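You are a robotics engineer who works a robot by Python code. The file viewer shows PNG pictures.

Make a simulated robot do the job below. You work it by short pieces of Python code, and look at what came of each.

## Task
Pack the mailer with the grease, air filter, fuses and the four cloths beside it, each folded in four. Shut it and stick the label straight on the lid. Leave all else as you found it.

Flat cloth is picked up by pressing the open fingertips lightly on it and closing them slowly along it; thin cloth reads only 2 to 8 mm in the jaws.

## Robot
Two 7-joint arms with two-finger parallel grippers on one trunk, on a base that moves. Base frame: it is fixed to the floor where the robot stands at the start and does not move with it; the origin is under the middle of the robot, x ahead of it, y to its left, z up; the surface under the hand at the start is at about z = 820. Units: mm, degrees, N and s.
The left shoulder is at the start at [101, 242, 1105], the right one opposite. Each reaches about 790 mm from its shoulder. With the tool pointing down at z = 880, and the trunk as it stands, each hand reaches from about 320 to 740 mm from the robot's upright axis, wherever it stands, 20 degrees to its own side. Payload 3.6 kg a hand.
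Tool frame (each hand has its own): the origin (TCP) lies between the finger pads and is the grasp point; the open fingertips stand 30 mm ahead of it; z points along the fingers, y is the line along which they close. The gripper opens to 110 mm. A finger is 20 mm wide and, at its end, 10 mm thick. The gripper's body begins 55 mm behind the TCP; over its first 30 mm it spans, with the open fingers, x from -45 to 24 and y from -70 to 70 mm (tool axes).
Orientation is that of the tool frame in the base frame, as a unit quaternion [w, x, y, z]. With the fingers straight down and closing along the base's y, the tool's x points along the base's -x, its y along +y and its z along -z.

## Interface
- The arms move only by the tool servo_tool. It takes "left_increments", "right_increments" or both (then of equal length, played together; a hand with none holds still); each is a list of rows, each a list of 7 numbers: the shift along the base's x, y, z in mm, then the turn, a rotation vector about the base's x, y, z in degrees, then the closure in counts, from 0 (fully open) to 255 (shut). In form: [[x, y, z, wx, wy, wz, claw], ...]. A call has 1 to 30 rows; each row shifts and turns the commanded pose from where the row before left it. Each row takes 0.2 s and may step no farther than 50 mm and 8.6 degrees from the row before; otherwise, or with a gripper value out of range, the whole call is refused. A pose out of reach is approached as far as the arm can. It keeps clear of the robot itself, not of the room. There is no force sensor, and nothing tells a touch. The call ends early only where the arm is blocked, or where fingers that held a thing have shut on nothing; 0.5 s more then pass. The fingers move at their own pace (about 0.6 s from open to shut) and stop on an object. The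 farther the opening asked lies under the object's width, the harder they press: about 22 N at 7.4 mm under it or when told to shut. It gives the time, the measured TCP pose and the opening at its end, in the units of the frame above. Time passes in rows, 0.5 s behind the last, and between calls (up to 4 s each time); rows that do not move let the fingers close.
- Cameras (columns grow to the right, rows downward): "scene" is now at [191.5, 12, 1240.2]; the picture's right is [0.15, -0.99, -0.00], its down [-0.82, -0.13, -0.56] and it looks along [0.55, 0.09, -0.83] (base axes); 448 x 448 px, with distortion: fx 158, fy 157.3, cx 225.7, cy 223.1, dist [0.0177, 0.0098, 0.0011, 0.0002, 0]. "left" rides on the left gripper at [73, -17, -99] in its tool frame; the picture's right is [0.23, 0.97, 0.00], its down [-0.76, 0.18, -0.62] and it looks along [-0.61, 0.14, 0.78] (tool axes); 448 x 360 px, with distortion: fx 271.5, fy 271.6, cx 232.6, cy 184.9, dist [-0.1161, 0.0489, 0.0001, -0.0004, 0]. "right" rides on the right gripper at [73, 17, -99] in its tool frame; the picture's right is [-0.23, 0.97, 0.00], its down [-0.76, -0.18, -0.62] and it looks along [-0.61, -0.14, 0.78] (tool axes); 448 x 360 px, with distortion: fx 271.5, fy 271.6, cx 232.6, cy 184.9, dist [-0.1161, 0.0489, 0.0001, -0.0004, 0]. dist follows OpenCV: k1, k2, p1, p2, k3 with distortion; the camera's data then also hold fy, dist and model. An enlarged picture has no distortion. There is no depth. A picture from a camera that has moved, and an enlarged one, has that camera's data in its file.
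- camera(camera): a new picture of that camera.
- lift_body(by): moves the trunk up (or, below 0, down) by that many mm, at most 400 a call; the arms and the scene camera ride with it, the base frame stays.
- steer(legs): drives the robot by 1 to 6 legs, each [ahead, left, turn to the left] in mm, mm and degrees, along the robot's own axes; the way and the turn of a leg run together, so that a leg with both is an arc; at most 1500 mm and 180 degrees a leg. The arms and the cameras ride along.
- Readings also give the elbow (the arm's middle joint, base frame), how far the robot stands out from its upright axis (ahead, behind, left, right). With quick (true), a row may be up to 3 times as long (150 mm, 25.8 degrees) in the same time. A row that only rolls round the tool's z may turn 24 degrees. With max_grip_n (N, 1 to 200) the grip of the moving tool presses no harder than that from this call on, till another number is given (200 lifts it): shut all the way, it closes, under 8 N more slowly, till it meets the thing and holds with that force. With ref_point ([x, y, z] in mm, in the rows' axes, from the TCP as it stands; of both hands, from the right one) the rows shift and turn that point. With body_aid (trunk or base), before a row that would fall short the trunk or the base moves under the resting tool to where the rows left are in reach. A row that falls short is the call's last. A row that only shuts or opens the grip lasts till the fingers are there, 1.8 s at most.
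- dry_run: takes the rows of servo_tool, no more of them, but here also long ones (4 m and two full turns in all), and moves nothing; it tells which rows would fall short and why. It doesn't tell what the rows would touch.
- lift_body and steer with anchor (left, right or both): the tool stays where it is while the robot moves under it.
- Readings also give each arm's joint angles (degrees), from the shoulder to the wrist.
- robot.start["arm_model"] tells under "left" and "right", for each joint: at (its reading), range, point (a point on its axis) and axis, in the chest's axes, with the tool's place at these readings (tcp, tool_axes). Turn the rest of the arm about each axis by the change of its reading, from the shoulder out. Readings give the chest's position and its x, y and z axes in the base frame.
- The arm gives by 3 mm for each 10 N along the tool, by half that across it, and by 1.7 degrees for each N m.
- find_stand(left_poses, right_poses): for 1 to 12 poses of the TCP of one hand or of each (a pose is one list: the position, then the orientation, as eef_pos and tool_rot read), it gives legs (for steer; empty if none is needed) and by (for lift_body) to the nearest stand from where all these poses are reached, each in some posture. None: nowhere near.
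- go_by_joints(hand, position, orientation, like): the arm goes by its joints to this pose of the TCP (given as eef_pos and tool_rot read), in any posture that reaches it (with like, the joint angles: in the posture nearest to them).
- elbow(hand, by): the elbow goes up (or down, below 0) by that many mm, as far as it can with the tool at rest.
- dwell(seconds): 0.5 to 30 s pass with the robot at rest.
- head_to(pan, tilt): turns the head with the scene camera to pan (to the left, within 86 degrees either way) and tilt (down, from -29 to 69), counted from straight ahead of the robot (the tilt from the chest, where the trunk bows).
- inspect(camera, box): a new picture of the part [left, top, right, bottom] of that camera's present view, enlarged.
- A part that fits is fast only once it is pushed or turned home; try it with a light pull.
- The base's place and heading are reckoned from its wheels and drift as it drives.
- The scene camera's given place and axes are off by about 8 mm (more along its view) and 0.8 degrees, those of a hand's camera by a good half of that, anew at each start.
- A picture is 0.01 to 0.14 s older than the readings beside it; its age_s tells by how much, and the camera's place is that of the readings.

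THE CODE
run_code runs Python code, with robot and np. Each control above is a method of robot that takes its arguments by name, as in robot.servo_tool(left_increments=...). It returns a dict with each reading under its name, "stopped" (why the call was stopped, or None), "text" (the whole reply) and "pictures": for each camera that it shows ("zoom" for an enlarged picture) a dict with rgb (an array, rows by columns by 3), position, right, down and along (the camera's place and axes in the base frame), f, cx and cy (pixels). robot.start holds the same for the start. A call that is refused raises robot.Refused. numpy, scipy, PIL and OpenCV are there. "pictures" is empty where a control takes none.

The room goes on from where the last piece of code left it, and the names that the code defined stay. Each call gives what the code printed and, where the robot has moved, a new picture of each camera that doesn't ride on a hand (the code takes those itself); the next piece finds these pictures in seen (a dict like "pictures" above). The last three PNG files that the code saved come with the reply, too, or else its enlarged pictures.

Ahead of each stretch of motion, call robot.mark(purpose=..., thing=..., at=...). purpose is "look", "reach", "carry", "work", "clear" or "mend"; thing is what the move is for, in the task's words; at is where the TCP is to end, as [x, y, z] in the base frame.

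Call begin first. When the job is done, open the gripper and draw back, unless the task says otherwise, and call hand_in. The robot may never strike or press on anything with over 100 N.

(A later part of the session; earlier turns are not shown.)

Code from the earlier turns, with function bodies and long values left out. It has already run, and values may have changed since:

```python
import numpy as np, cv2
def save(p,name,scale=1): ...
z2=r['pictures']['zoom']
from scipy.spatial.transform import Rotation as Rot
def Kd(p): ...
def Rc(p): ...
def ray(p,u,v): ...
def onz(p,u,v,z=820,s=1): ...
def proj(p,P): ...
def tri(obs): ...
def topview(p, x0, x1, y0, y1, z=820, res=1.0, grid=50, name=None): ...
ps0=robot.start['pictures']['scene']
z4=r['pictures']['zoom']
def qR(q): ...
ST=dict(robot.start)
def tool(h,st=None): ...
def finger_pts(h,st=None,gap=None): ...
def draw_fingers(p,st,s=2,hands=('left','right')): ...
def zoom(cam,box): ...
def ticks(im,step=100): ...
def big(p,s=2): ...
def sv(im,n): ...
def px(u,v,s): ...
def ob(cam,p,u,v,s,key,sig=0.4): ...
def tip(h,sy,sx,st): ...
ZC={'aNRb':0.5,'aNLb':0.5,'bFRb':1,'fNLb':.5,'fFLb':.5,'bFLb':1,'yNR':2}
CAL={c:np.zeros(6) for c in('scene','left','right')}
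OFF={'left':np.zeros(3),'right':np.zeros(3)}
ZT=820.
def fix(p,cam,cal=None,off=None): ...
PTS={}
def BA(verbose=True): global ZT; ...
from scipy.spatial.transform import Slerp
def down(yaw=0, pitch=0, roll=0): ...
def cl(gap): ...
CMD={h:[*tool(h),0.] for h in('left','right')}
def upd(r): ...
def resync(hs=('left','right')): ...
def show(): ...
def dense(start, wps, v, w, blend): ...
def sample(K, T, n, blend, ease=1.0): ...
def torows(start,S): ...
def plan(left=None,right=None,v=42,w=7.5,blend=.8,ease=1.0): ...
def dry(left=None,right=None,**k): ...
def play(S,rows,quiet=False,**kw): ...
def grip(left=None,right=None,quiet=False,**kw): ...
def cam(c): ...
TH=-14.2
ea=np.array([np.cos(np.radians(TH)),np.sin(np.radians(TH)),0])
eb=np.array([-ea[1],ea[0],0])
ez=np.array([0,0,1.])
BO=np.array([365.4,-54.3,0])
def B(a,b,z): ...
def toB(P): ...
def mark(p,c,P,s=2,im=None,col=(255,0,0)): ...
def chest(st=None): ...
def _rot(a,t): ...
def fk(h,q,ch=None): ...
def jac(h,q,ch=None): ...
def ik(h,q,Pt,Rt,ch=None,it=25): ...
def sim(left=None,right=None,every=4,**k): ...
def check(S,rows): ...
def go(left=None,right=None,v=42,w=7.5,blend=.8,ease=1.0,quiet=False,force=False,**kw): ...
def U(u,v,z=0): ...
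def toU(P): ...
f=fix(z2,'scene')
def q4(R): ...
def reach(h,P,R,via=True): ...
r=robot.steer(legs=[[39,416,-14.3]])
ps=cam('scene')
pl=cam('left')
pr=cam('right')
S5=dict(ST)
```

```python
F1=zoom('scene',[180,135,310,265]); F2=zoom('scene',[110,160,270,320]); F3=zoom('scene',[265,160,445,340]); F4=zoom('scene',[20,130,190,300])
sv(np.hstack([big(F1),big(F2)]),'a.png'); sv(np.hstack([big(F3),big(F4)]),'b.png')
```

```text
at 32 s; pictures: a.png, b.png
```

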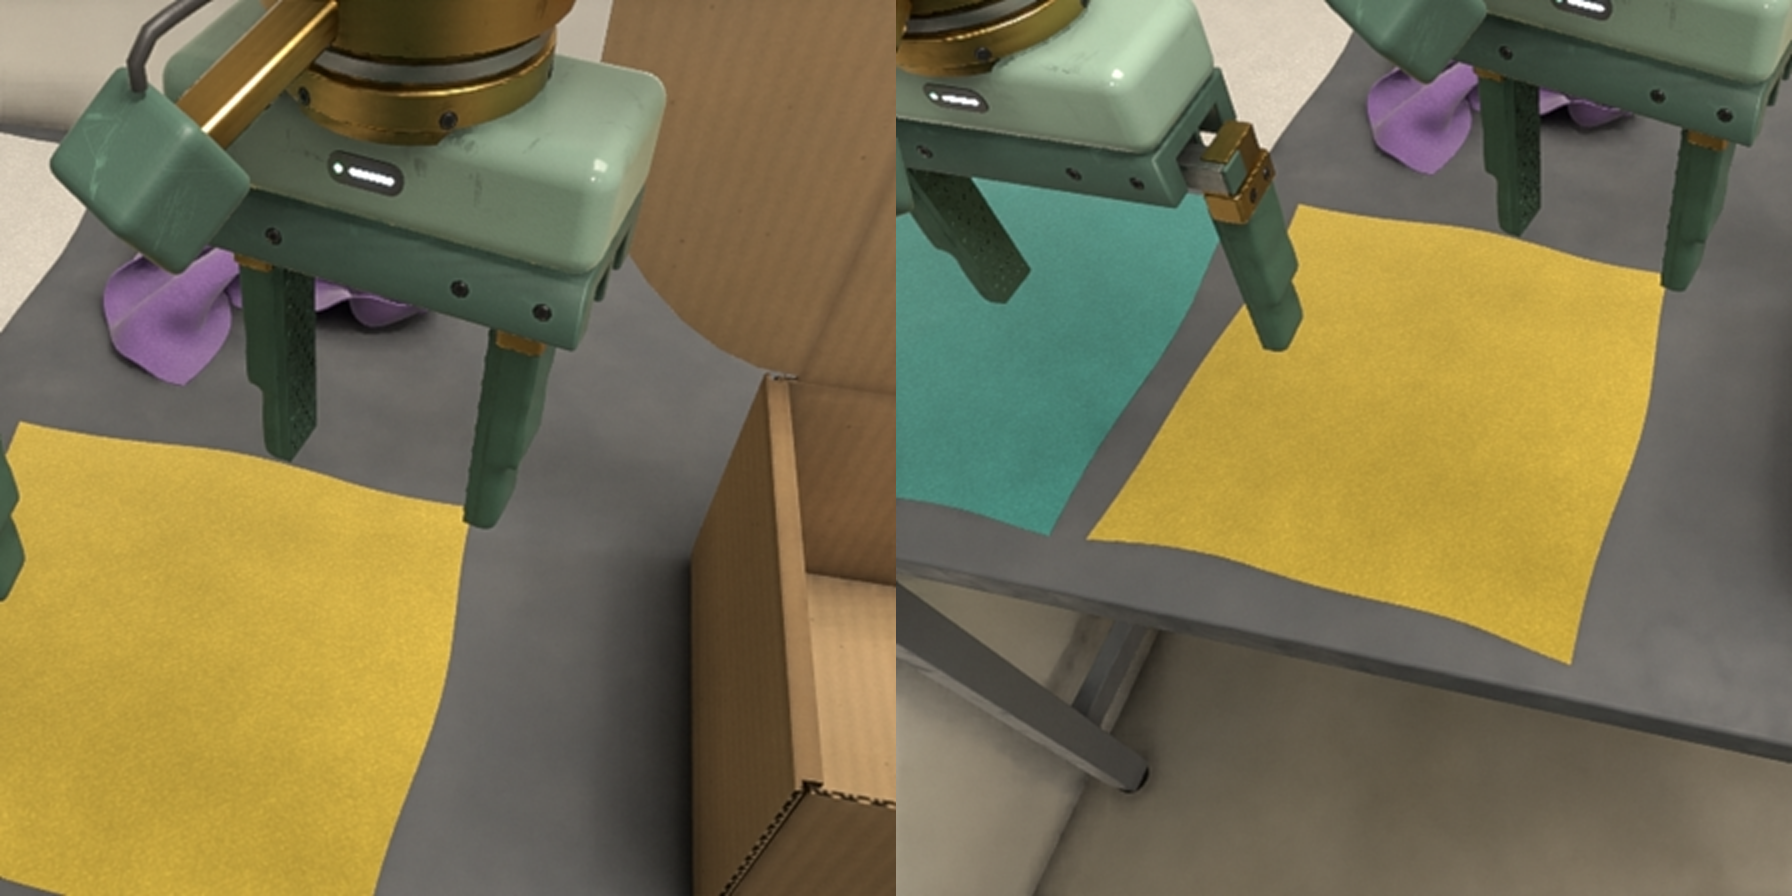

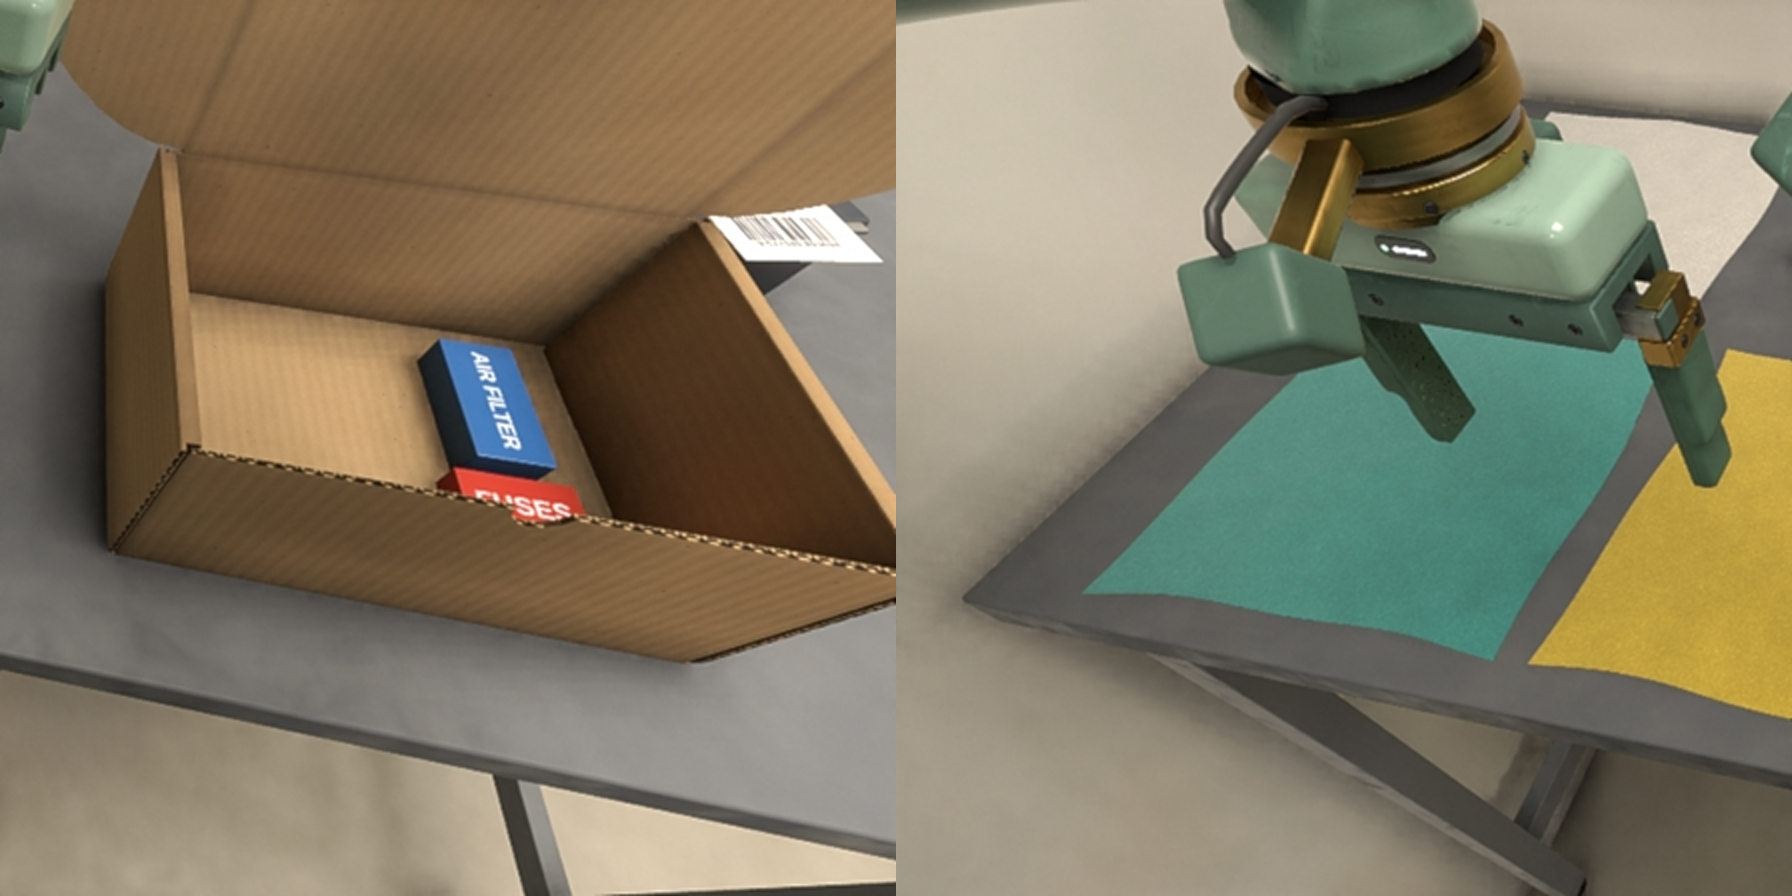

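```python
ob('scene',F2,1087-896,539,2,'yNL2');ob('left',pl,615,81,2,'yNL2',.7)
ob('scene',F2,1298-896,204,2,'yFL2');ob('left',pl,465,449,2,'yFL2',.7)
ob('scene',F2,1048-896,536,2,'tNR2');ob('left',pl,657,87,2,'tNR2',.7)
ob('scene',F1,468,506,2,'yFR2',1.);ob('right',pr,1423-896,345,2,'yFR2',.7)
ob('scene',F3,113,553,2,'bFLb2');ob('right',pr,1060-896,140,2,'bFLb2',.7)
ob('scene',F1,693,553,2,'bBLb2',1.);ob('right',pr,1271-896,385,2,'bBLb2',1.)
ob('scene',F1,290,461,2,tip('right',1,1,S5));ob('scene',F1,316,428,2,tip('right',1,-1,S5));ob('scene',F1,465,523,2,tip('right',-1,1,S5))
ZC.update(yNL2=1.5,yFL2=1.5,tNR2=1.5,yFR2=1.5,bFLb2=1,bBLb2=1)
BA(False); print(ZT,OFF,CAL)
for k in('yNL2','yFL2','tNR2','yFR2','bFLb2','bBLb2'): print(k,toU(PTS[k]))
print('yNR',toU(onz(fix(F2,'scene'),1571-896,665,ZT+1.5,2)))
f=fix(F3,'scene')
for n,uv,z in [('FLt',(184,447),ZT+113),('BLt',(160,149),ZT+113),('BRt',(712,221),ZT+113),('FRb',(695,663),ZT+1),('FLb',(113,553),ZT+1)]: print(n,toU(onz(f,*uv,z,2)))
def topU(p,c,u0,u1,v0,v1,z=None,res=.5,grid=50):
    z=ZT+2 if z is None else z
    q=dict(fix(p,c)); M=np.array([ea,eb,ez])
    for k in('position','right','down','along'): q[k]=M@np.array(q[k])
    return topview(q,u0,u1,v0,v1,z,res,grid)
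sv(np.hstack([topU(F2,'scene',280,760,380,780,res=.6),topU(pl,'left',280,760,380,780,res=.6)]),'a.png')
```

```text
818.9459308939267 {'left': array([-1.1, -0.4,  3.4]), 'right': array([ 2.1,  1.6, -3. ])} {'scene': array([ 8.1,  8.5, 11.8,  0.4,  0.2,  0.3]), 'left': array([-0.5, -0.3, -5.4,  0. ,  0.3, -0.1]), 'right': array([ 1.6,  1.4, 14.3,  0.1,  0.2,  0.8])}
yNL2 [332.2 694.9 820.4]
yFL2 [583.1 681.9 820.4]
tNR2 [329.7 714.9 820.4]
yFR2 [569.5 432.8 820.5]
bFLb2 [368.7 319.5 819.9]
bBLb2 [555.4 327.7 819.9]
yNR [320.4 445.  820.4]
FLt [372.5 318.9 931.9]
BLt [566.  321.7 931.9]
BRt [568.2  40.4 931.9]
FRb [373.   38.8 819.9]
FLb [369.9 317.4 819.9]
at 32 s; pictures: a.png
```

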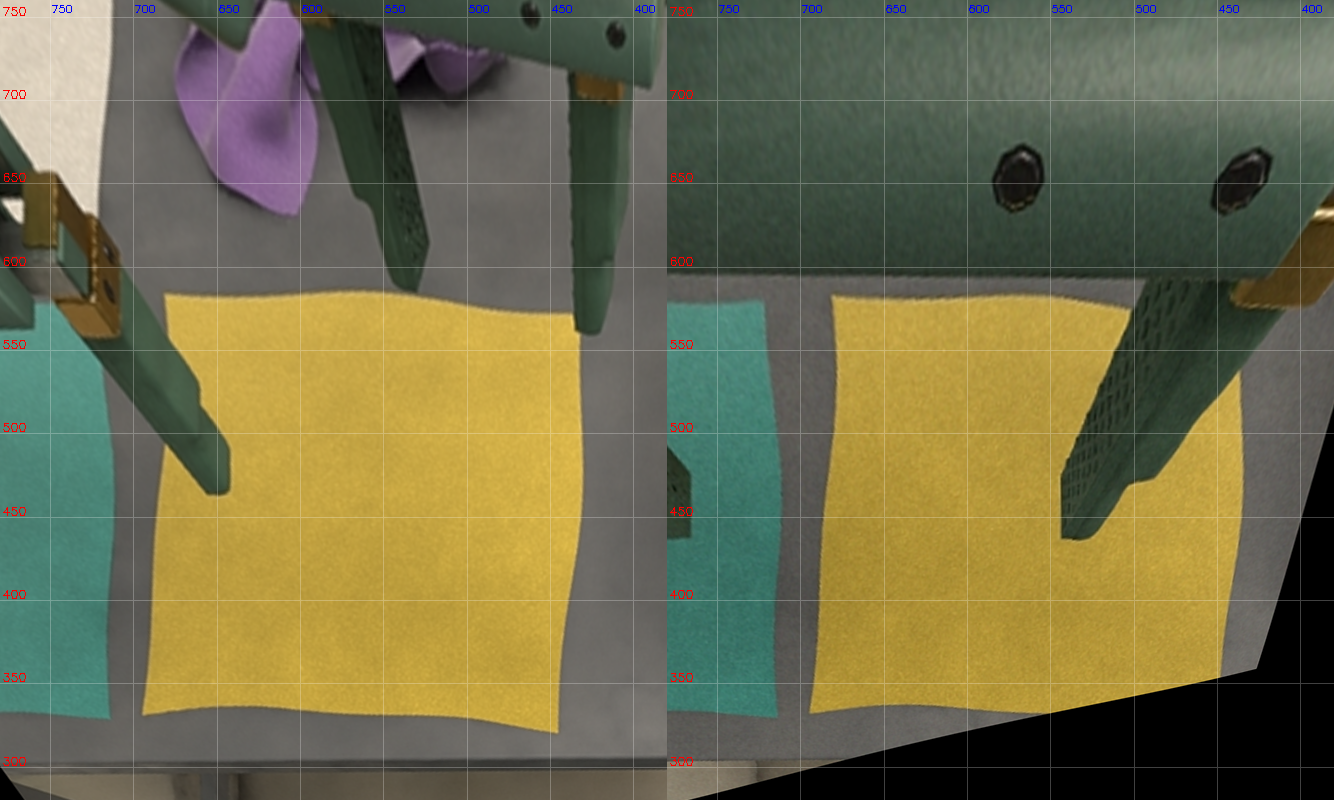

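```python
def W(h,u,v,hgt): 
    "told TCP for a vertical hand whose fingertips are hgt above the table at table coords (u,v)"
    return np.array([*(U(u,v)-OFF[h])[:2],TZ[h]+30+hgt])
TZ={h:ZT-OFF[h][2] for h in OFF}; print(TZ)
def dn(y=0,p=0,r=0): return down(TH+y,p,r)
def tipW(h,u,v,hgt,R):
    "told TCP so that the point midway between the fingertips is at (u,v,hgt) with orientation R"
    return W(h,u,v,hgt)-np.array([0,0,30])-R.apply([0,0,30])
yw=-3
Rp=dn(yw-90)
GAP=44
pR=(326+10+GAP/2,444-2+38); pL=(335+10+GAP/2,694-2-30)
wl=[(W('left',*pL,60),Rp,cl(GAP)),(W('left',*pL,14),Rp,cl(GAP))]
wr=[(W('right',*pR,60),Rp,cl(GAP)),(W('right',*pR,14),Rp,cl(GAP))]
sim(left=wl,right=wr,every=20); dry(left=wl,right=wr)
```

```text
{'left': np.float64(815.5584400095988), 'right': np.float64(821.9531836993443)}
l 14 [519. 552. 860.] q [  68.   61.  -63.  135.  117. -122.   19.] elb [ 461.  834. 1015.] err 0.0
r 14 [463. 376. 866.] q [ 106.    2. -101.  107. -119.   94.  -10.] elb [ 435.   94. 1114.] err 0.0
15 rows: every row is in reach
at 32 s; pictures: scene
```

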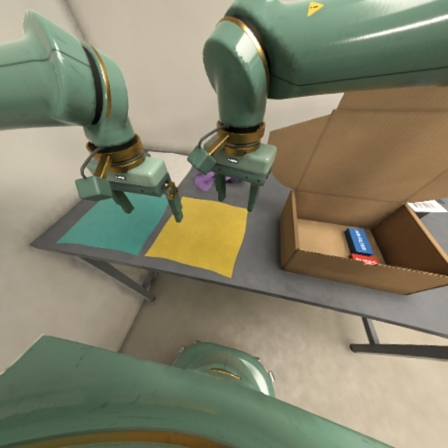

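```python
robot.mark(purpose='reach',thing='yellow cloth, near corners',at=W('right',*pR,0).tolist())
go(left=wl,right=wr)
def both(name='b.png',s=2):
    global pl,pr
    pl=cam('left'); pr=cam('right'); sv(np.hstack([big(pl,s),big(pr,s)]),name)
both()
G=zoom('scene',[110,160,290,340]); sv(draw_fingers(fix(G,'scene'),ST),'a.png')
```

```text
t=35.5 stopped=None
 left: [518.9 552.4 859.1] err [-0.4  0.2 -0.5] rot err [0.  0.2 0.2] gap 45.6 elbow [461.1, 834.0, 1019.0] q [69.6, 60.9, -64.8, 135.0, 117.0, -120.7, 18.4]
 right: [462.7 375.7 866.2] err [ 0.  -0.2  0.2] rot err [-0.   0.3  0.1] gap 43.9 elbow [434.9, 94.1, 1116.9] q [106.4, 1.5, -101.7, 106.6, -117.8, 93.2, -10.5]
 base [89.6, 414.8, -14.3] chest [169.7, 391.4, 1108.8] out [470.0, 270.0, 570.0, 300.0]
at 36 s; pictures: scene, b.png, a.png
```

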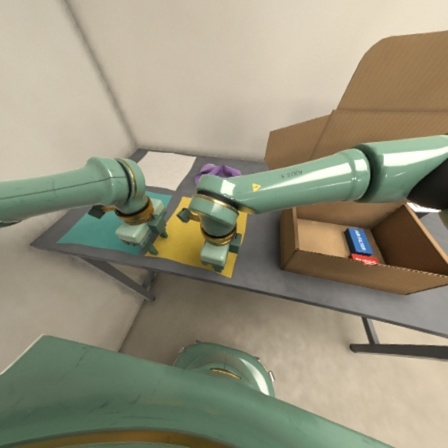

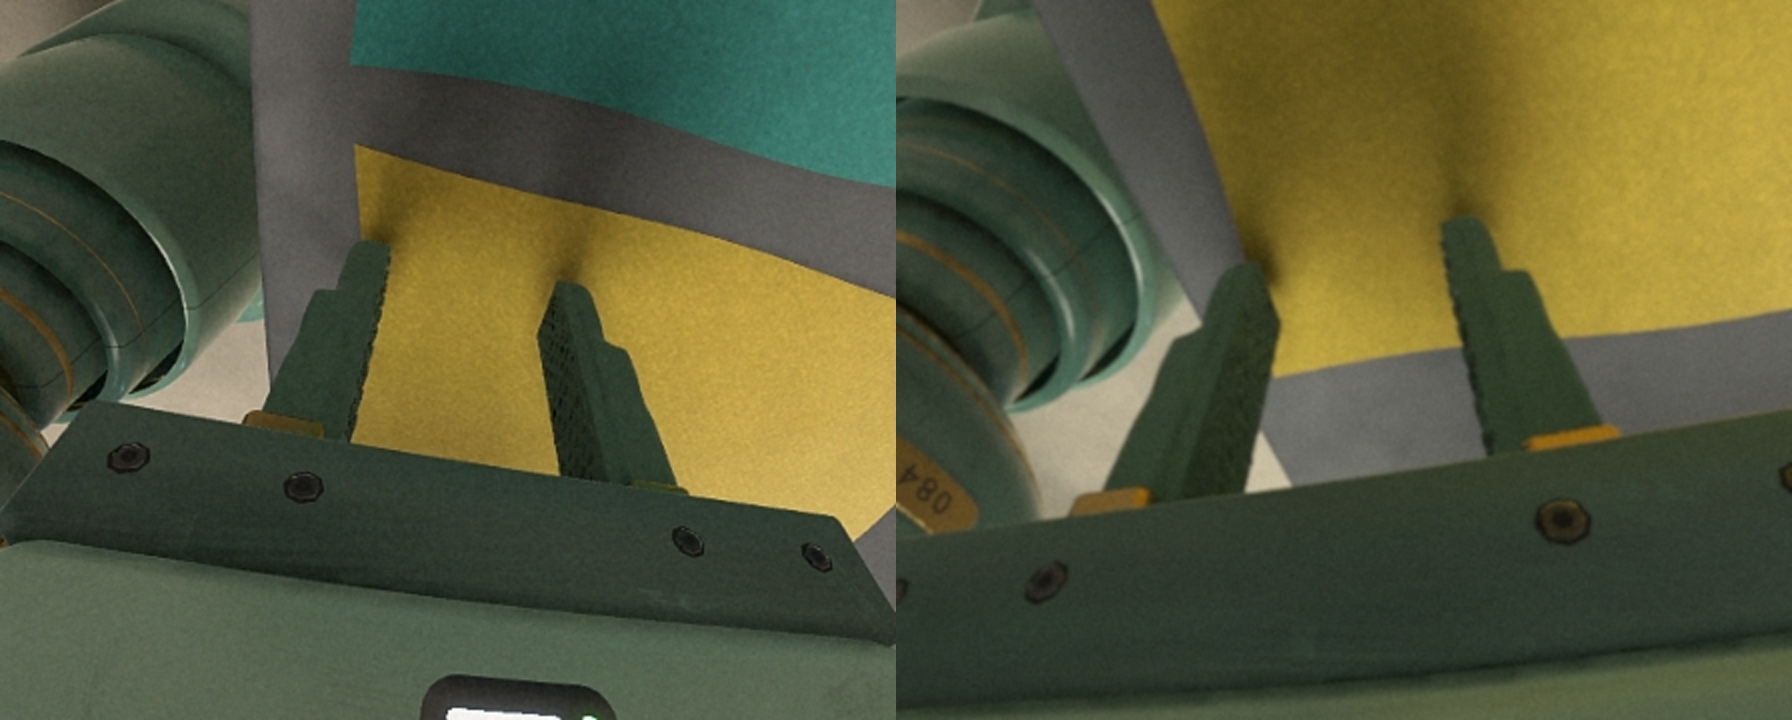

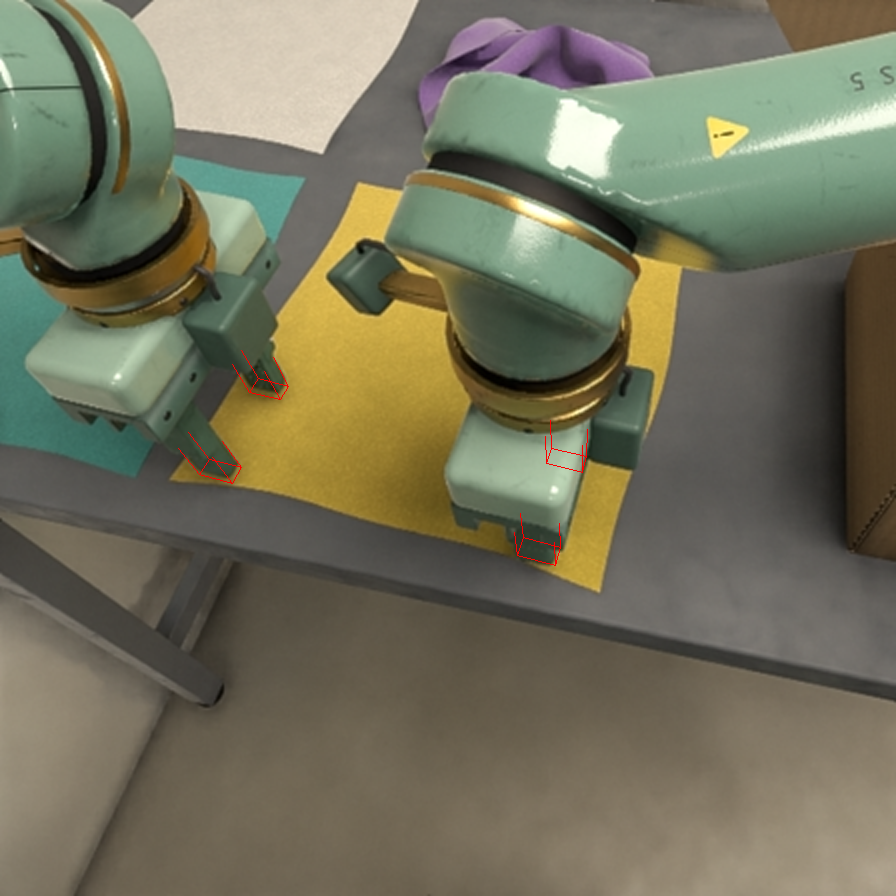

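```python
def tips_U(h):
    P,R=tool(h); g=ST[h+'_finger_gap']
    return toU(P+OFF[h]+R.apply([[0,-g/2,30],[0,g/2,30]]))
fl=fix(pl,'left'); fr=fix(pr,'right')
print('L tips',tips_U('left').tolist(),'edge',[toU(onz(fl,u,v,ZT+1.5,2)).round(1).tolist() for u,v in[(354,143),(361,240),(351,65)]])
print('R tips',tips_U('right').tolist(),'edge',[toU(onz(fr,u-896,v,ZT+1.5,2)).round(1).tolist() for u,v in[(1243,258),(1215,165),(1272,378)]])
robot.mark(purpose='work',thing='yellow cloth, pinch the near corners',at=W('right',*pR,0).tolist())
go(left=[(W('left',*pL,-1),None,None)],right=[(W('right',*pR,-1),None,None)],v=8)
```

```text
L tips [[343.7378170690061, 663.234707825731, 832.5513769827863], [389.28345247935886, 661.012359837933, 832.4238446795966]] edge [[330.0, 695.6, 820.4], [333.6, 668.1, 820.4], [328.0, 714.3, 820.4]]
R tips [[336.02093991620006, 480.8854999590755, 833.2805612404185], [379.8649198813054, 478.67534472861485, 833.1055335948779]] edge [[327.0, 486.8, 820.4], [330.2, 512.3, 820.4], [319.3, 445.2, 820.4]]
t=36.8 stopped=None
 left: [518.6 552.1 847.2] err [-0.7 -0.1  2.6] rot err [0.1 0.2 0.2] gap 43.0 elbow [459.0, 834.1, 1012.0] q [67.4, 60.6, -65.0, 134.3, 114.1, -119.5, 17.1]
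 right: [463.  375.9 855.1] err [0.3 0.  4.1] rot err [0.1 0.4 0.1] gap 43.8 elbow [434.9, 95.0, 1110.2] q [105.2, 1.3, -102.7, 106.0, -118.5, 92.2, -10.4]
 base [89.6, 414.8, -14.3] chest [168.8, 391.4, 1109.1] out [470.0, 270.0, 570.0, 300.0]
at 37 s; pictures: scene
```

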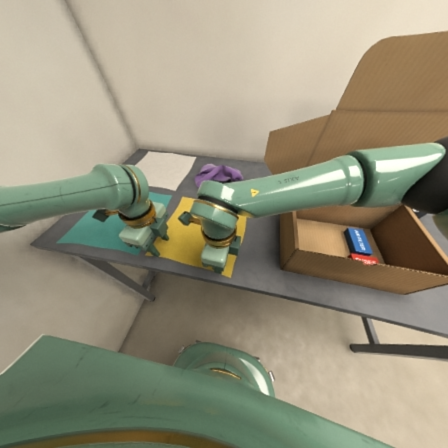

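```python
TZ['left']=816.; TZ['right']=824.
def pinch(hs,dirs,g0=GAP,steps=5,dz=None,frac=.5,gend=14,**kw):
    "dirs: unit vectors (base frame) along which each hand follows the closing"
    S={}
    for h in hs:
        P0,R,_=CMD[h]; d=np.array(dirs[h]); z=np.array([0,0,(dz or {}).get(h,0)])
        gs=list(np.linspace(g0,gend,steps+1)[1:])+[0]
        S[h]=[[P0+d*(g0-max(g,3))*frac+z,R,cl(g)] for g in gs]
        S[h].append(list(S[h][-1]))
    return play(S,{h:torows(CMD[h],S[h]) for h in S},**kw)
dA=Rot.from_euler('z',yw,degrees=True).apply(ea)
r=pinch(('left','right'),dict(left=dA,right=dA),dz=dict(left=.3,right=1.5))
both()
G=zoom('scene',[125,175,265,315]); sv(big(G),'a.png')
```

```text
t=38.5 stopped=None
 left: [537.7 546.1 846.9] err [-1.1 -0.   2. ] rot err [0.2 0.1 0.3] gap 4.3 elbow [466.0, 824.0, 1006.0] q [67.3, 58.1, -63.3, 129.9, 114.9, -121.4, 15.6]
 right: [481.2 369.8 855.4] err [-1.1 -0.   2.9] rot err [-0.1  0.1  0.1] gap 4.5 elbow [434.9, 92.1, 1111.0] q [105.5, 1.9, -103.1, 102.9, -117.6, 91.7, -13.9]
 base [89.6, 414.8, -14.3] chest [168.7, 391.6, 1109.0] out [480.0, 270.0, 560.0, 300.0]
at 39 s; pictures: scene, b.png, a.png
```

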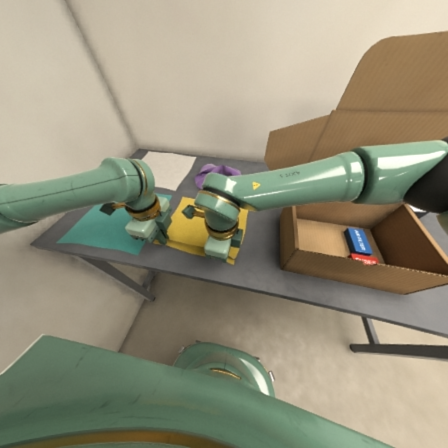

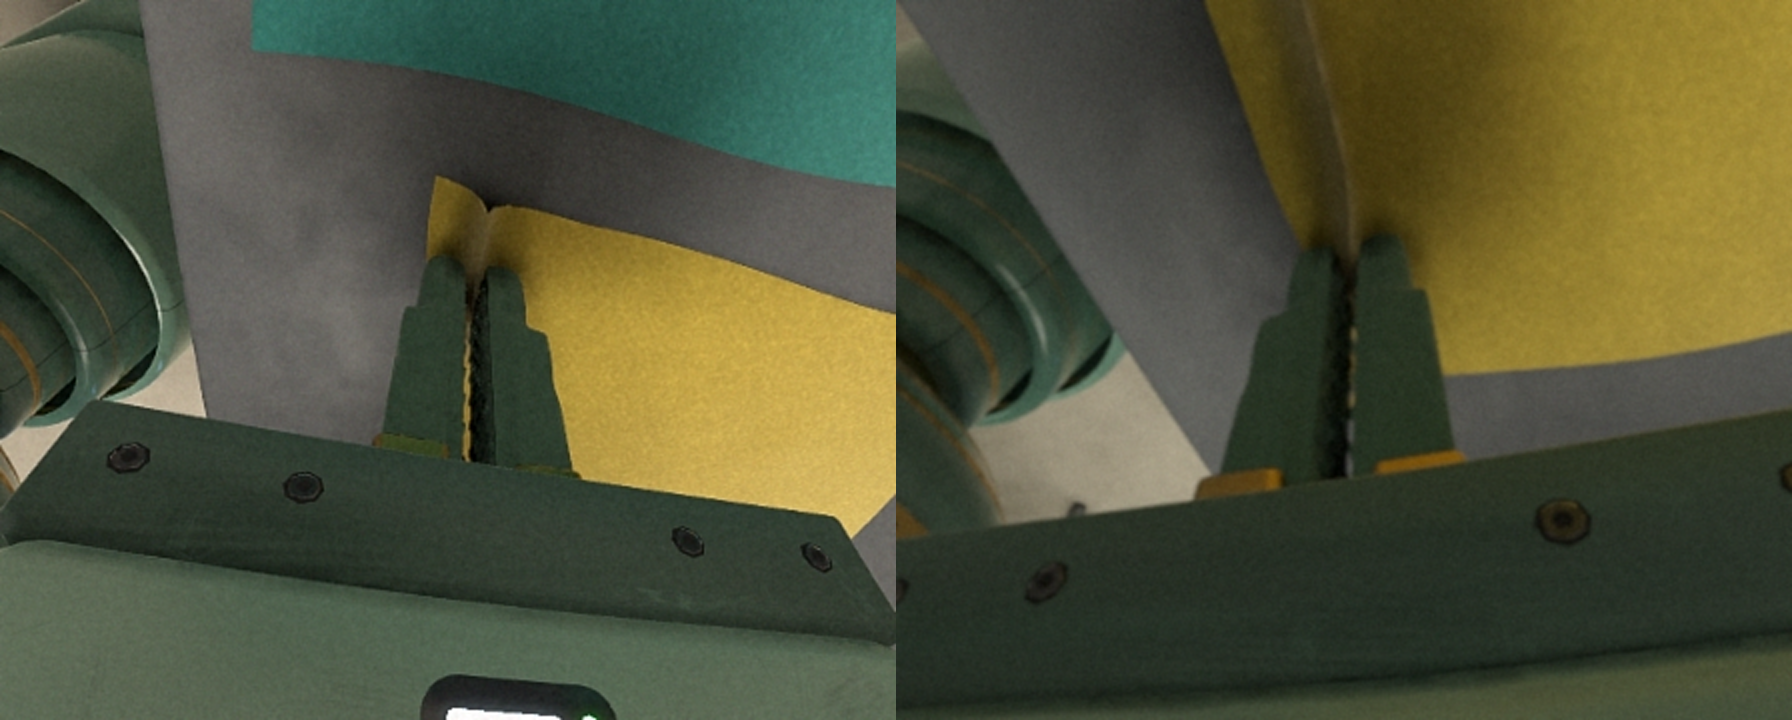

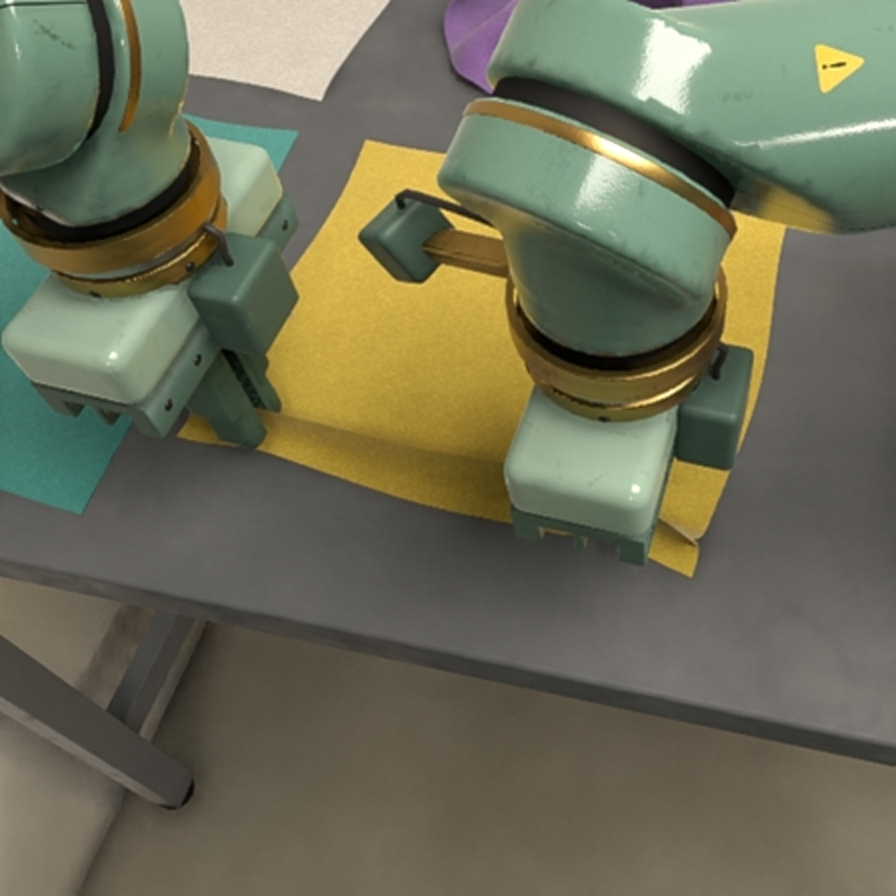

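```python
ps=cam('scene'); Z=zoom('scene',[250,90,350,190]); sv(big(Z),'c.png')
print('wing',toU(tri([(fix(z4,'scene'),52,317,2),(fix(ps,'scene'),270,131,1)])[0]))
def curU(h):
    P,R=CMD[h][0],CMD[h][1]; t=P+R.apply([0,0,30]); q=toU(t+OFF[h]); return np.array([q[0],q[1],t[2]-TZ[h]])
def arc(h,p0,p1,peak,hend,R0_,R1_,n=6):
    out=[]; sl=Slerp([0,1],Rot.concatenate([R0_,R1_]))
    for s,hh in zip([.06,.25,.5,.75,.94,1],[.25,.68,1,.72,.25,0]):
        p=np.array(p0[:2])*(1-s)+np.array(p1[:2])*s; R=sl([s])[0]
        out.append((tipW(h,p[0],p[1],hend*s+hh*(peak-hend*s),R),R,None))
    return out
cL,cR=curU('left'),curU('right'); print(cL,cR)
Re=dn(yw-90,8)
wl=arc('left',cL,(527,cL[1]-7.5),68,9,Rp,Re); wr=arc('right',cR,(516,cR[1]-7.5),68,9,Rp,Re)
sim(left=wl,right=wr,v=22,every=50); dry(left=wl,right=wr,v=22)
print(toU(wr[-1][0]-Re.apply([0,0,190])))
```

```text
wing [ 566.3  412.5 1078.3]
[387.5 660.9  -1.1] [378.5 478.9  -1.5]
l 9 [674. 509. 855.] q [  70.   43.  -54.   96.  115. -121.   -7.] elb [504. 756. 988.] err 0.2
r 9 [615. 333. 863.] q [ 108.   -8. -109.   64. -109.   99.  -47.] elb [ 439.  146. 1121.] err 0.1
10 rows: every row is in reach
[ 515.9  499.9 1050.9]
at 39 s; pictures: scene, c.png
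```

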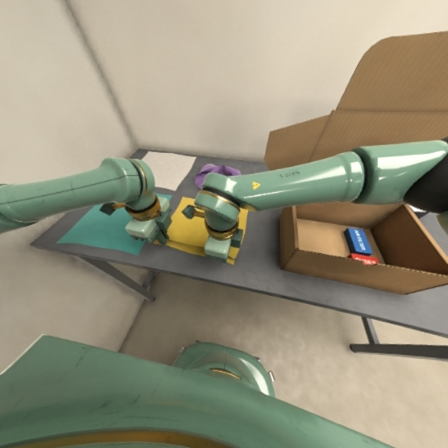

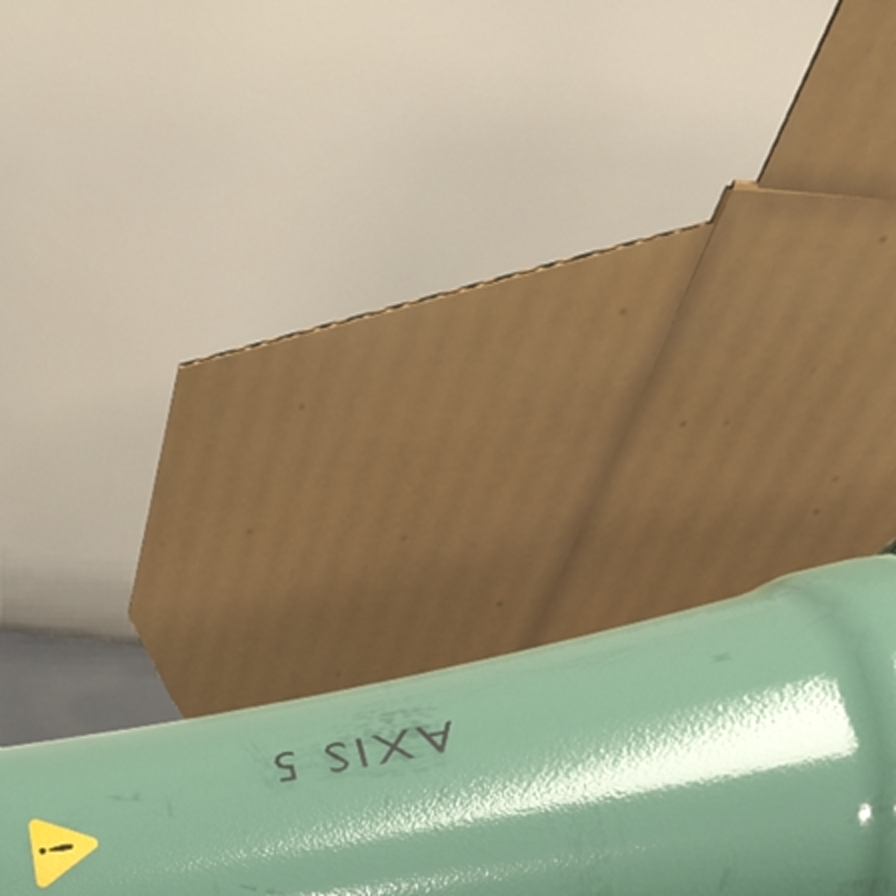

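```python
robot.mark(purpose='work',thing='yellow cloth, first fold',at=wr[-1][0].tolist())
go(left=wl,right=wr,v=20)
both()
G=zoom('scene',[140,140,280,280]); sv(big(G),'a.png')
```

```text
t=41.3 stopped=None
 left: [673.  508.8 854.4] err [-0.5  0.2 -0.3] rot err [-0.1 -0.2 -0.1] gap 1.9 elbow [504.9, 757.9, 989.0] q [70.5, 43.3, -54.7, 96.1, 115.2, -121.0, -7.4]
 right: [615.6 333.2 866. ] err [0.6 0.4 3.3] rot err [ 0.4  0.1 -0.2] gap 1.9 elbow [440.1, 145.1, 1124.0] q [108.5, -7.9, -109.3, 64.3, -108.3, 98.5, -47.4]
 base [89.6, 414.9, -14.3] chest [169.3, 391.8, 1109.4] out [600.0, 270.0, 520.0, 300.0]
at 41 s; pictures: scene, b.png, a.png
```

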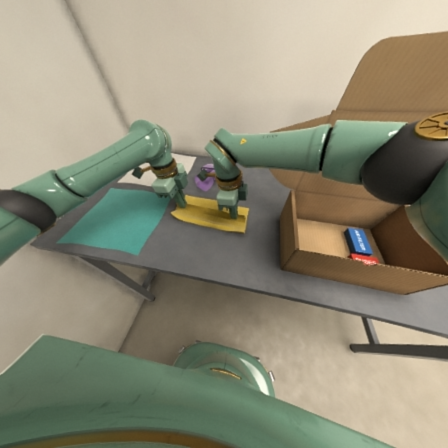

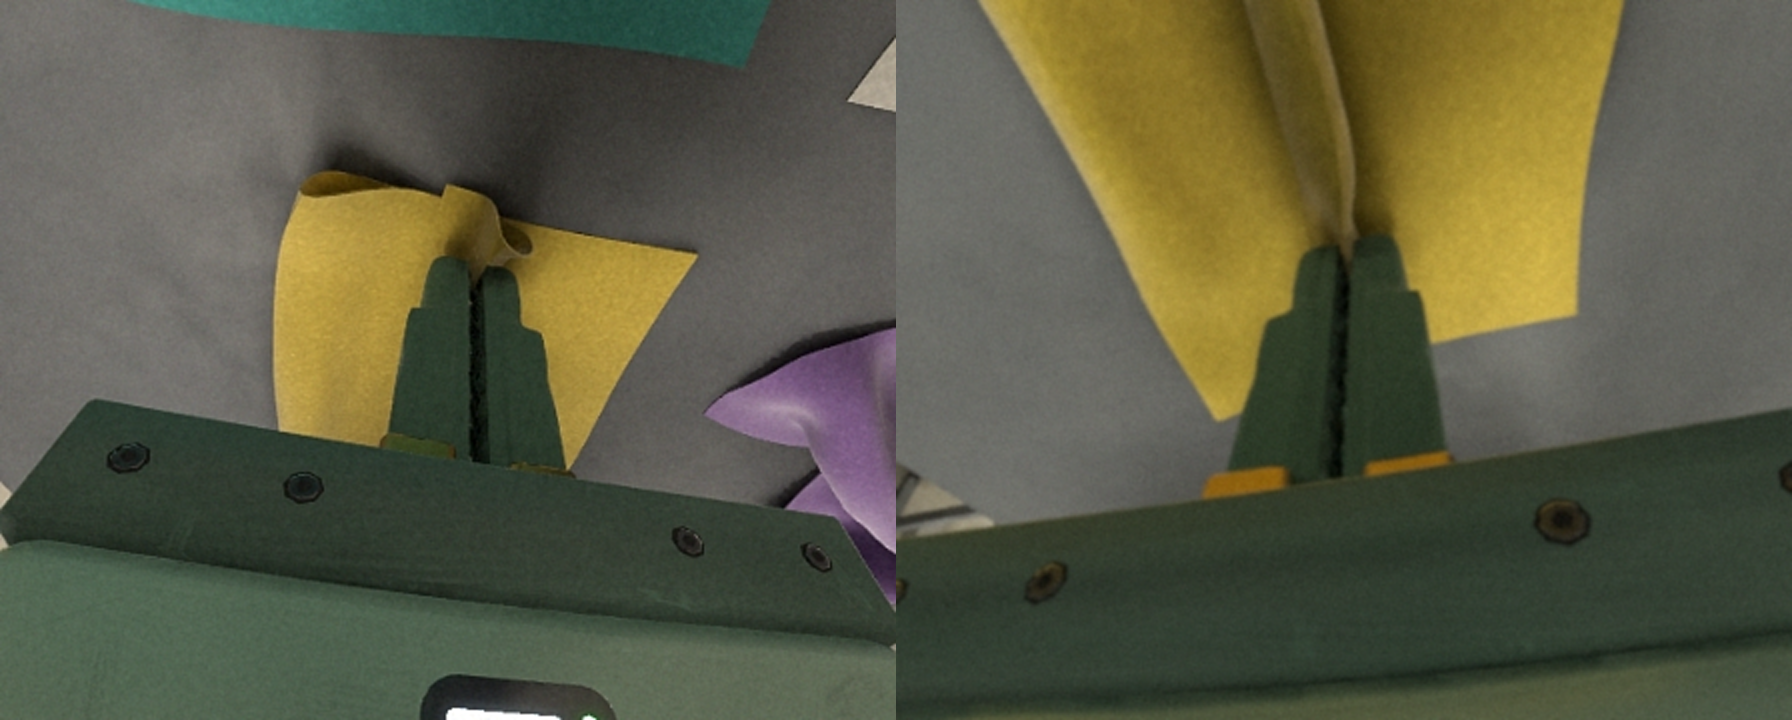

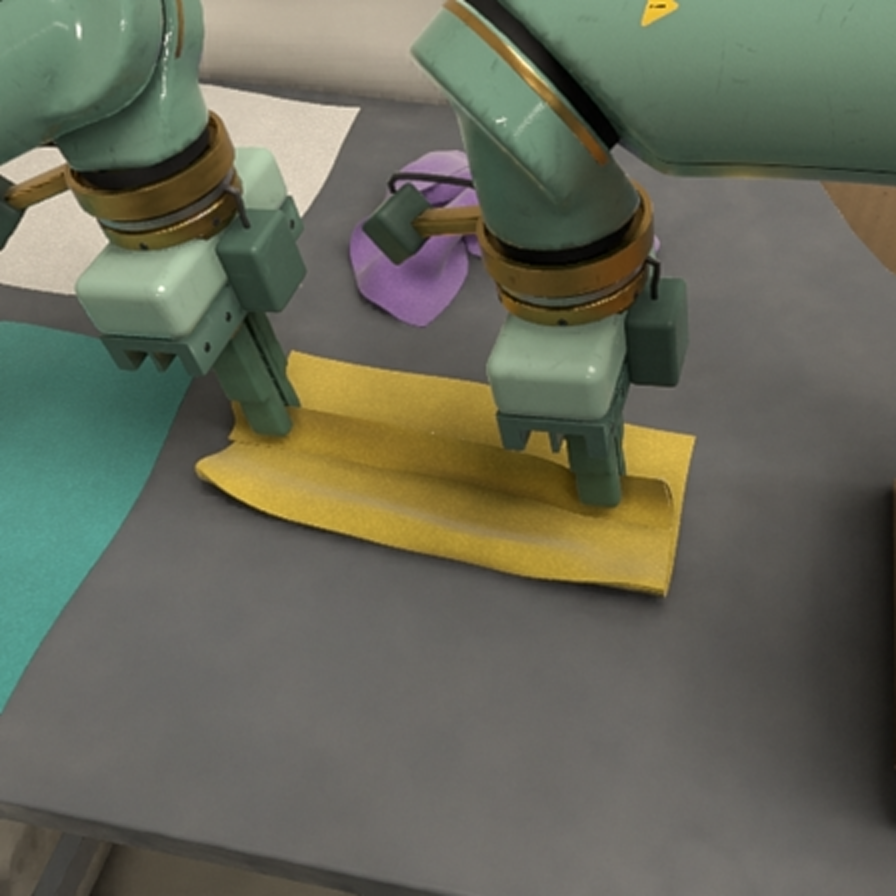

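```python
def tip_pose(h,u,v,hgt,R,g,side):
    "TCP such that the pad tip of finger 'side' (+1/-1 in tool y) is at (u,v,hgt)"
    return W(h,u,v,hgt)-np.array([0,0,30])-R.apply([0,side*g/2,30])
def seq(S,**kw):
    rows={h:torows(CMD[h],S[h]) for h in S}; check(S,rows); return play(S,rows,**kw)
c0={h:curU(h) for h in('left','right')}
dU=np.array([np.cos(np.radians(yw)),np.sin(np.radians(yw))])
def rel_rows(spec):
    S={}
    for h in c0:
        S[h]=[]
        for dn_,hh,g,ro in spec:
            R=dn(yw-90,8,ro); p=c0[h][:2]+dU*dn_
            S[h].append([tip_pose(h,p[0],p[1],c0[h][2]+hh,R,g,-1),R,cl(g)])
    return S
robot.mark(purpose='clear',thing='yellow cloth, let the hem unroll',at=(CMD['right'][0]+ea*50).tolist())
seq(rel_rows([(-1,2,18,2),(-1,3,34,4),(-1,3,50,6)]))
both()
G=zoom('scene',[140,140,280,280]); sv(big(G),'a.png')
```

```text
t=42.5 stopped=None
 left: [693.8 502.4 859.8] err [ 0.5 -0.1 -0.4] rot err [ 0.2  0.1 -0.3] gap 50.1 elbow [505.0, 753.0, 983.9] q [69.6, 42.1, -52.1, 95.5, 108.5, -117.6, -11.3]
 right: [635.1 326.1 868.8] err [ 0.3 -0.6  0.6] rot err [ 0.   0.  -0.2] gap 50.2 elbow [440.0, 145.9, 1129.1] q [109.5, -8.2, -110.4, 64.5, -111.7, 95.6, -44.4]
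 base [89.6, 414.8, -14.3] chest [169.7, 391.7, 1109.2] out [620.0, 270.0, 510.0, 300.0]
at 42 s; pictures: scene, b.png, a.png
```

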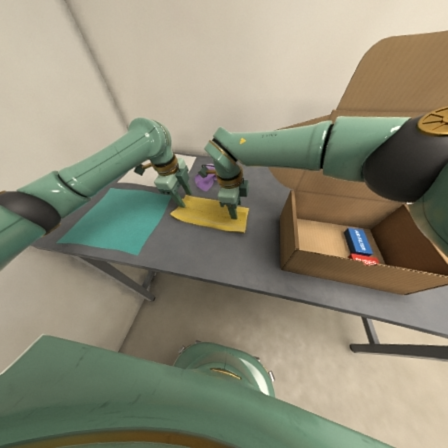

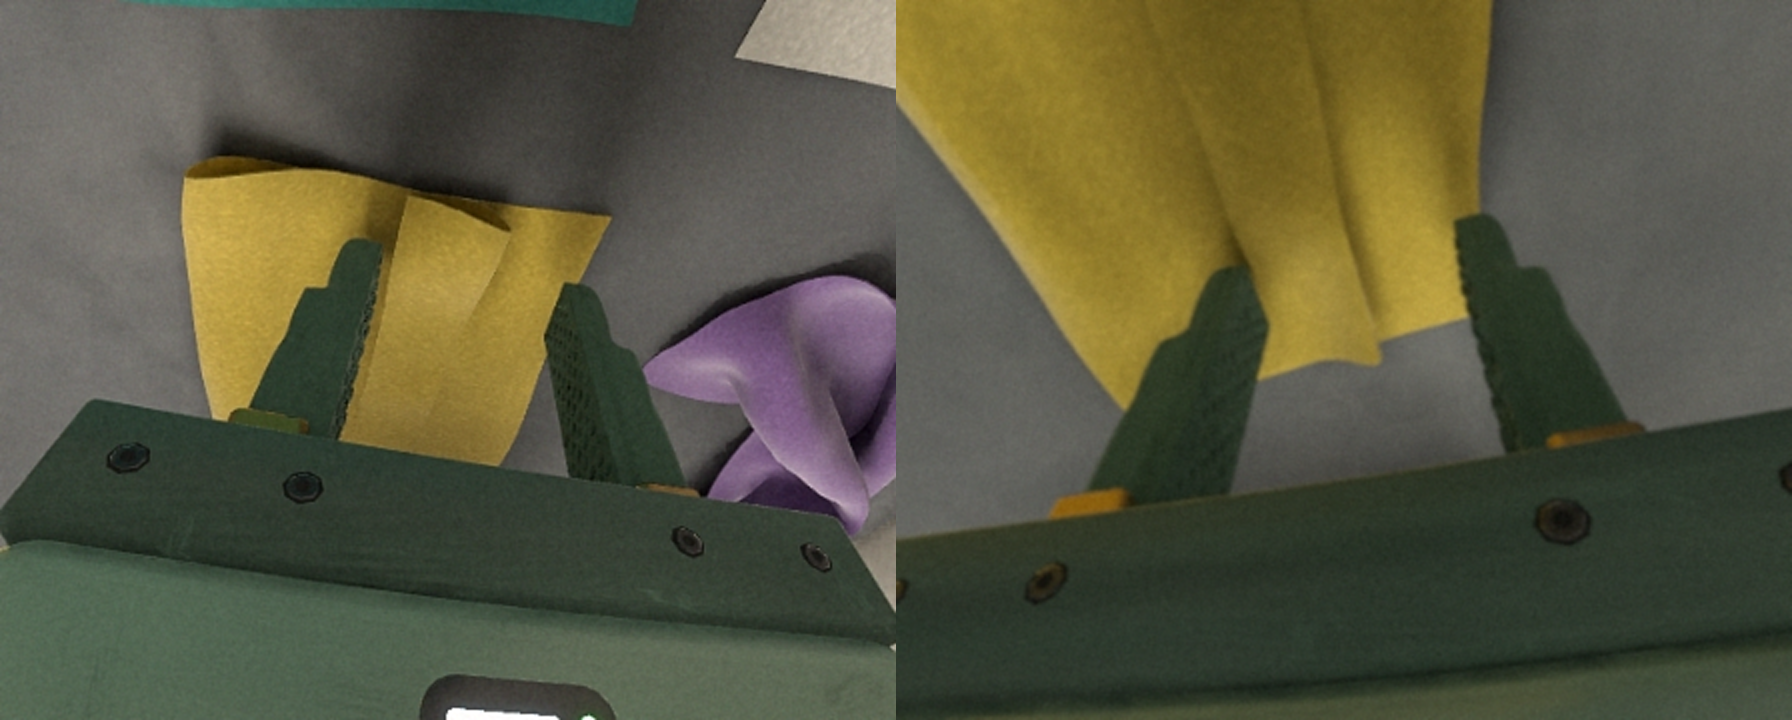

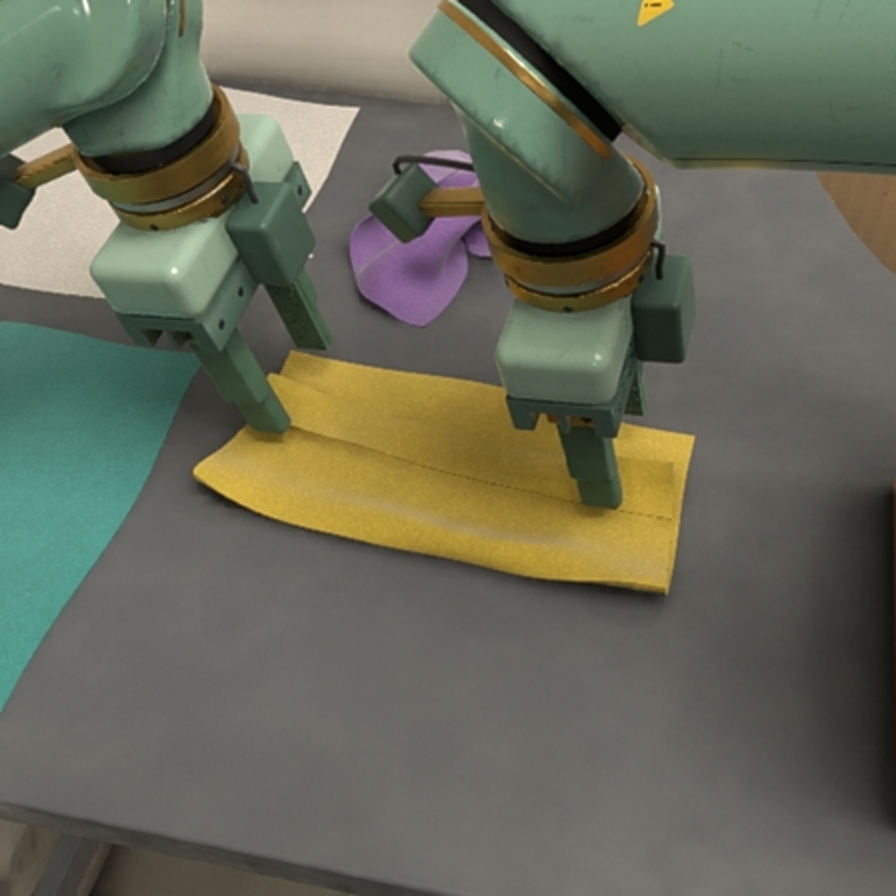

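```python
fl=fix(pl,'left'); fr=fix(pr,'right')
print('L tips',tips_U('left').round(1).tolist(),'hem edge/fold/corner',[toU(onz(fl,u,v,ZT+z,2)).round(1).tolist() for u,v,z in[(407,196,6),(392,270,6),(510,230,9),(480,300,9),(612,216,2),(186,177,10)]])
print('R tips',tips_U('right').round(1).tolist(),'hem edge/fold/corner',[toU(onz(fr,u-896,v,ZT+z,2)).round(1).tolist() for u,v,z in[(1235,235,6),(1200,150,6),(1352,260,9),(1381,362,9),(1123,408,8)]])
sv(np.hstack([topU(G,'scene',420,640,400,720,z=ZT+5,res=.4)]),'a.png')
```

```text
L tips [[526.3, 653.8, 831.1], [576.1, 650.9, 836.2]] hem edge/fold/corner [[531.5, 676.5, 824.9], [529.3, 652.3, 824.9], [559.7, 671.6, 827.9], [556.1, 646.4, 827.9], [589.6, 675.7, 820.9], [477.6, 678.2, 828.9]]
R tips [[515.3, 471.1, 833.6], [565.2, 468.3, 838.9]] hem edge/fold/corner [[513.4, 484.9, 824.9], [515.2, 507.6, 824.9], [539.2, 469.2, 827.9], [537.0, 430.3, 827.9], [454.2, 441.8, 826.9]]
at 42 s; pictures: a.png
```

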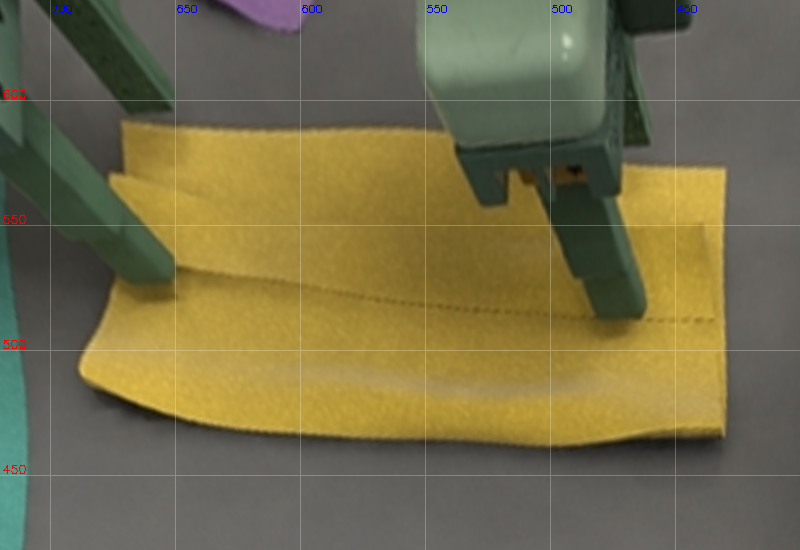

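```python
robot.mark(purpose='mend',thing='yellow cloth, flatten the turned-back hem',at=CMD['right'][0].tolist())
def row(h,u,v,hg,g,ro,pi=8,y=None,side=-1):
    R=dn((yw-90) if y is None else y,pi,ro); return [tip_pose(h,u,v,hg,R,g,side),R,cl(g)]
S={'left':[row('left',525,654,16,30,6),row('left',525,654,16,14,5),row('left',525,654,9,14,4),row('left',525,654,3,14,4)],
   'right':[row('right',510,471,18,30,6),row('right',509,471,18,14,5),row('right',509,471,13,14,4),row('right',509,471,7.5,14,4)]}
seq(S); both()
```

```text
t=44.2 stopped=None
 left: [676.5 507.9 848.8] err [ 0.1 -0.3 -0.3] rot err [-0.1  0.2  0. ] gap 14.1 elbow [499.1, 763.1, 981.1] q [68.0, 44.0, -52.9, 98.3, 109.7, -117.0, -9.7]
 right: [613.  332.3 861.7] err [ 0.2 -0.3  0.1] rot err [ 0.   0.1 -0.1] gap 14.2 elbow [440.1, 137.1, 1123.1] q [108.2, -6.6, -108.5, 69.4, -113.5, 97.2, -41.6]
 base [89.6, 414.8, -14.3] chest [169.7, 391.7, 1109.4] out [600.0, 270.0, 520.0, 300.0]
at 44 s; pictures: scene, b.png
```

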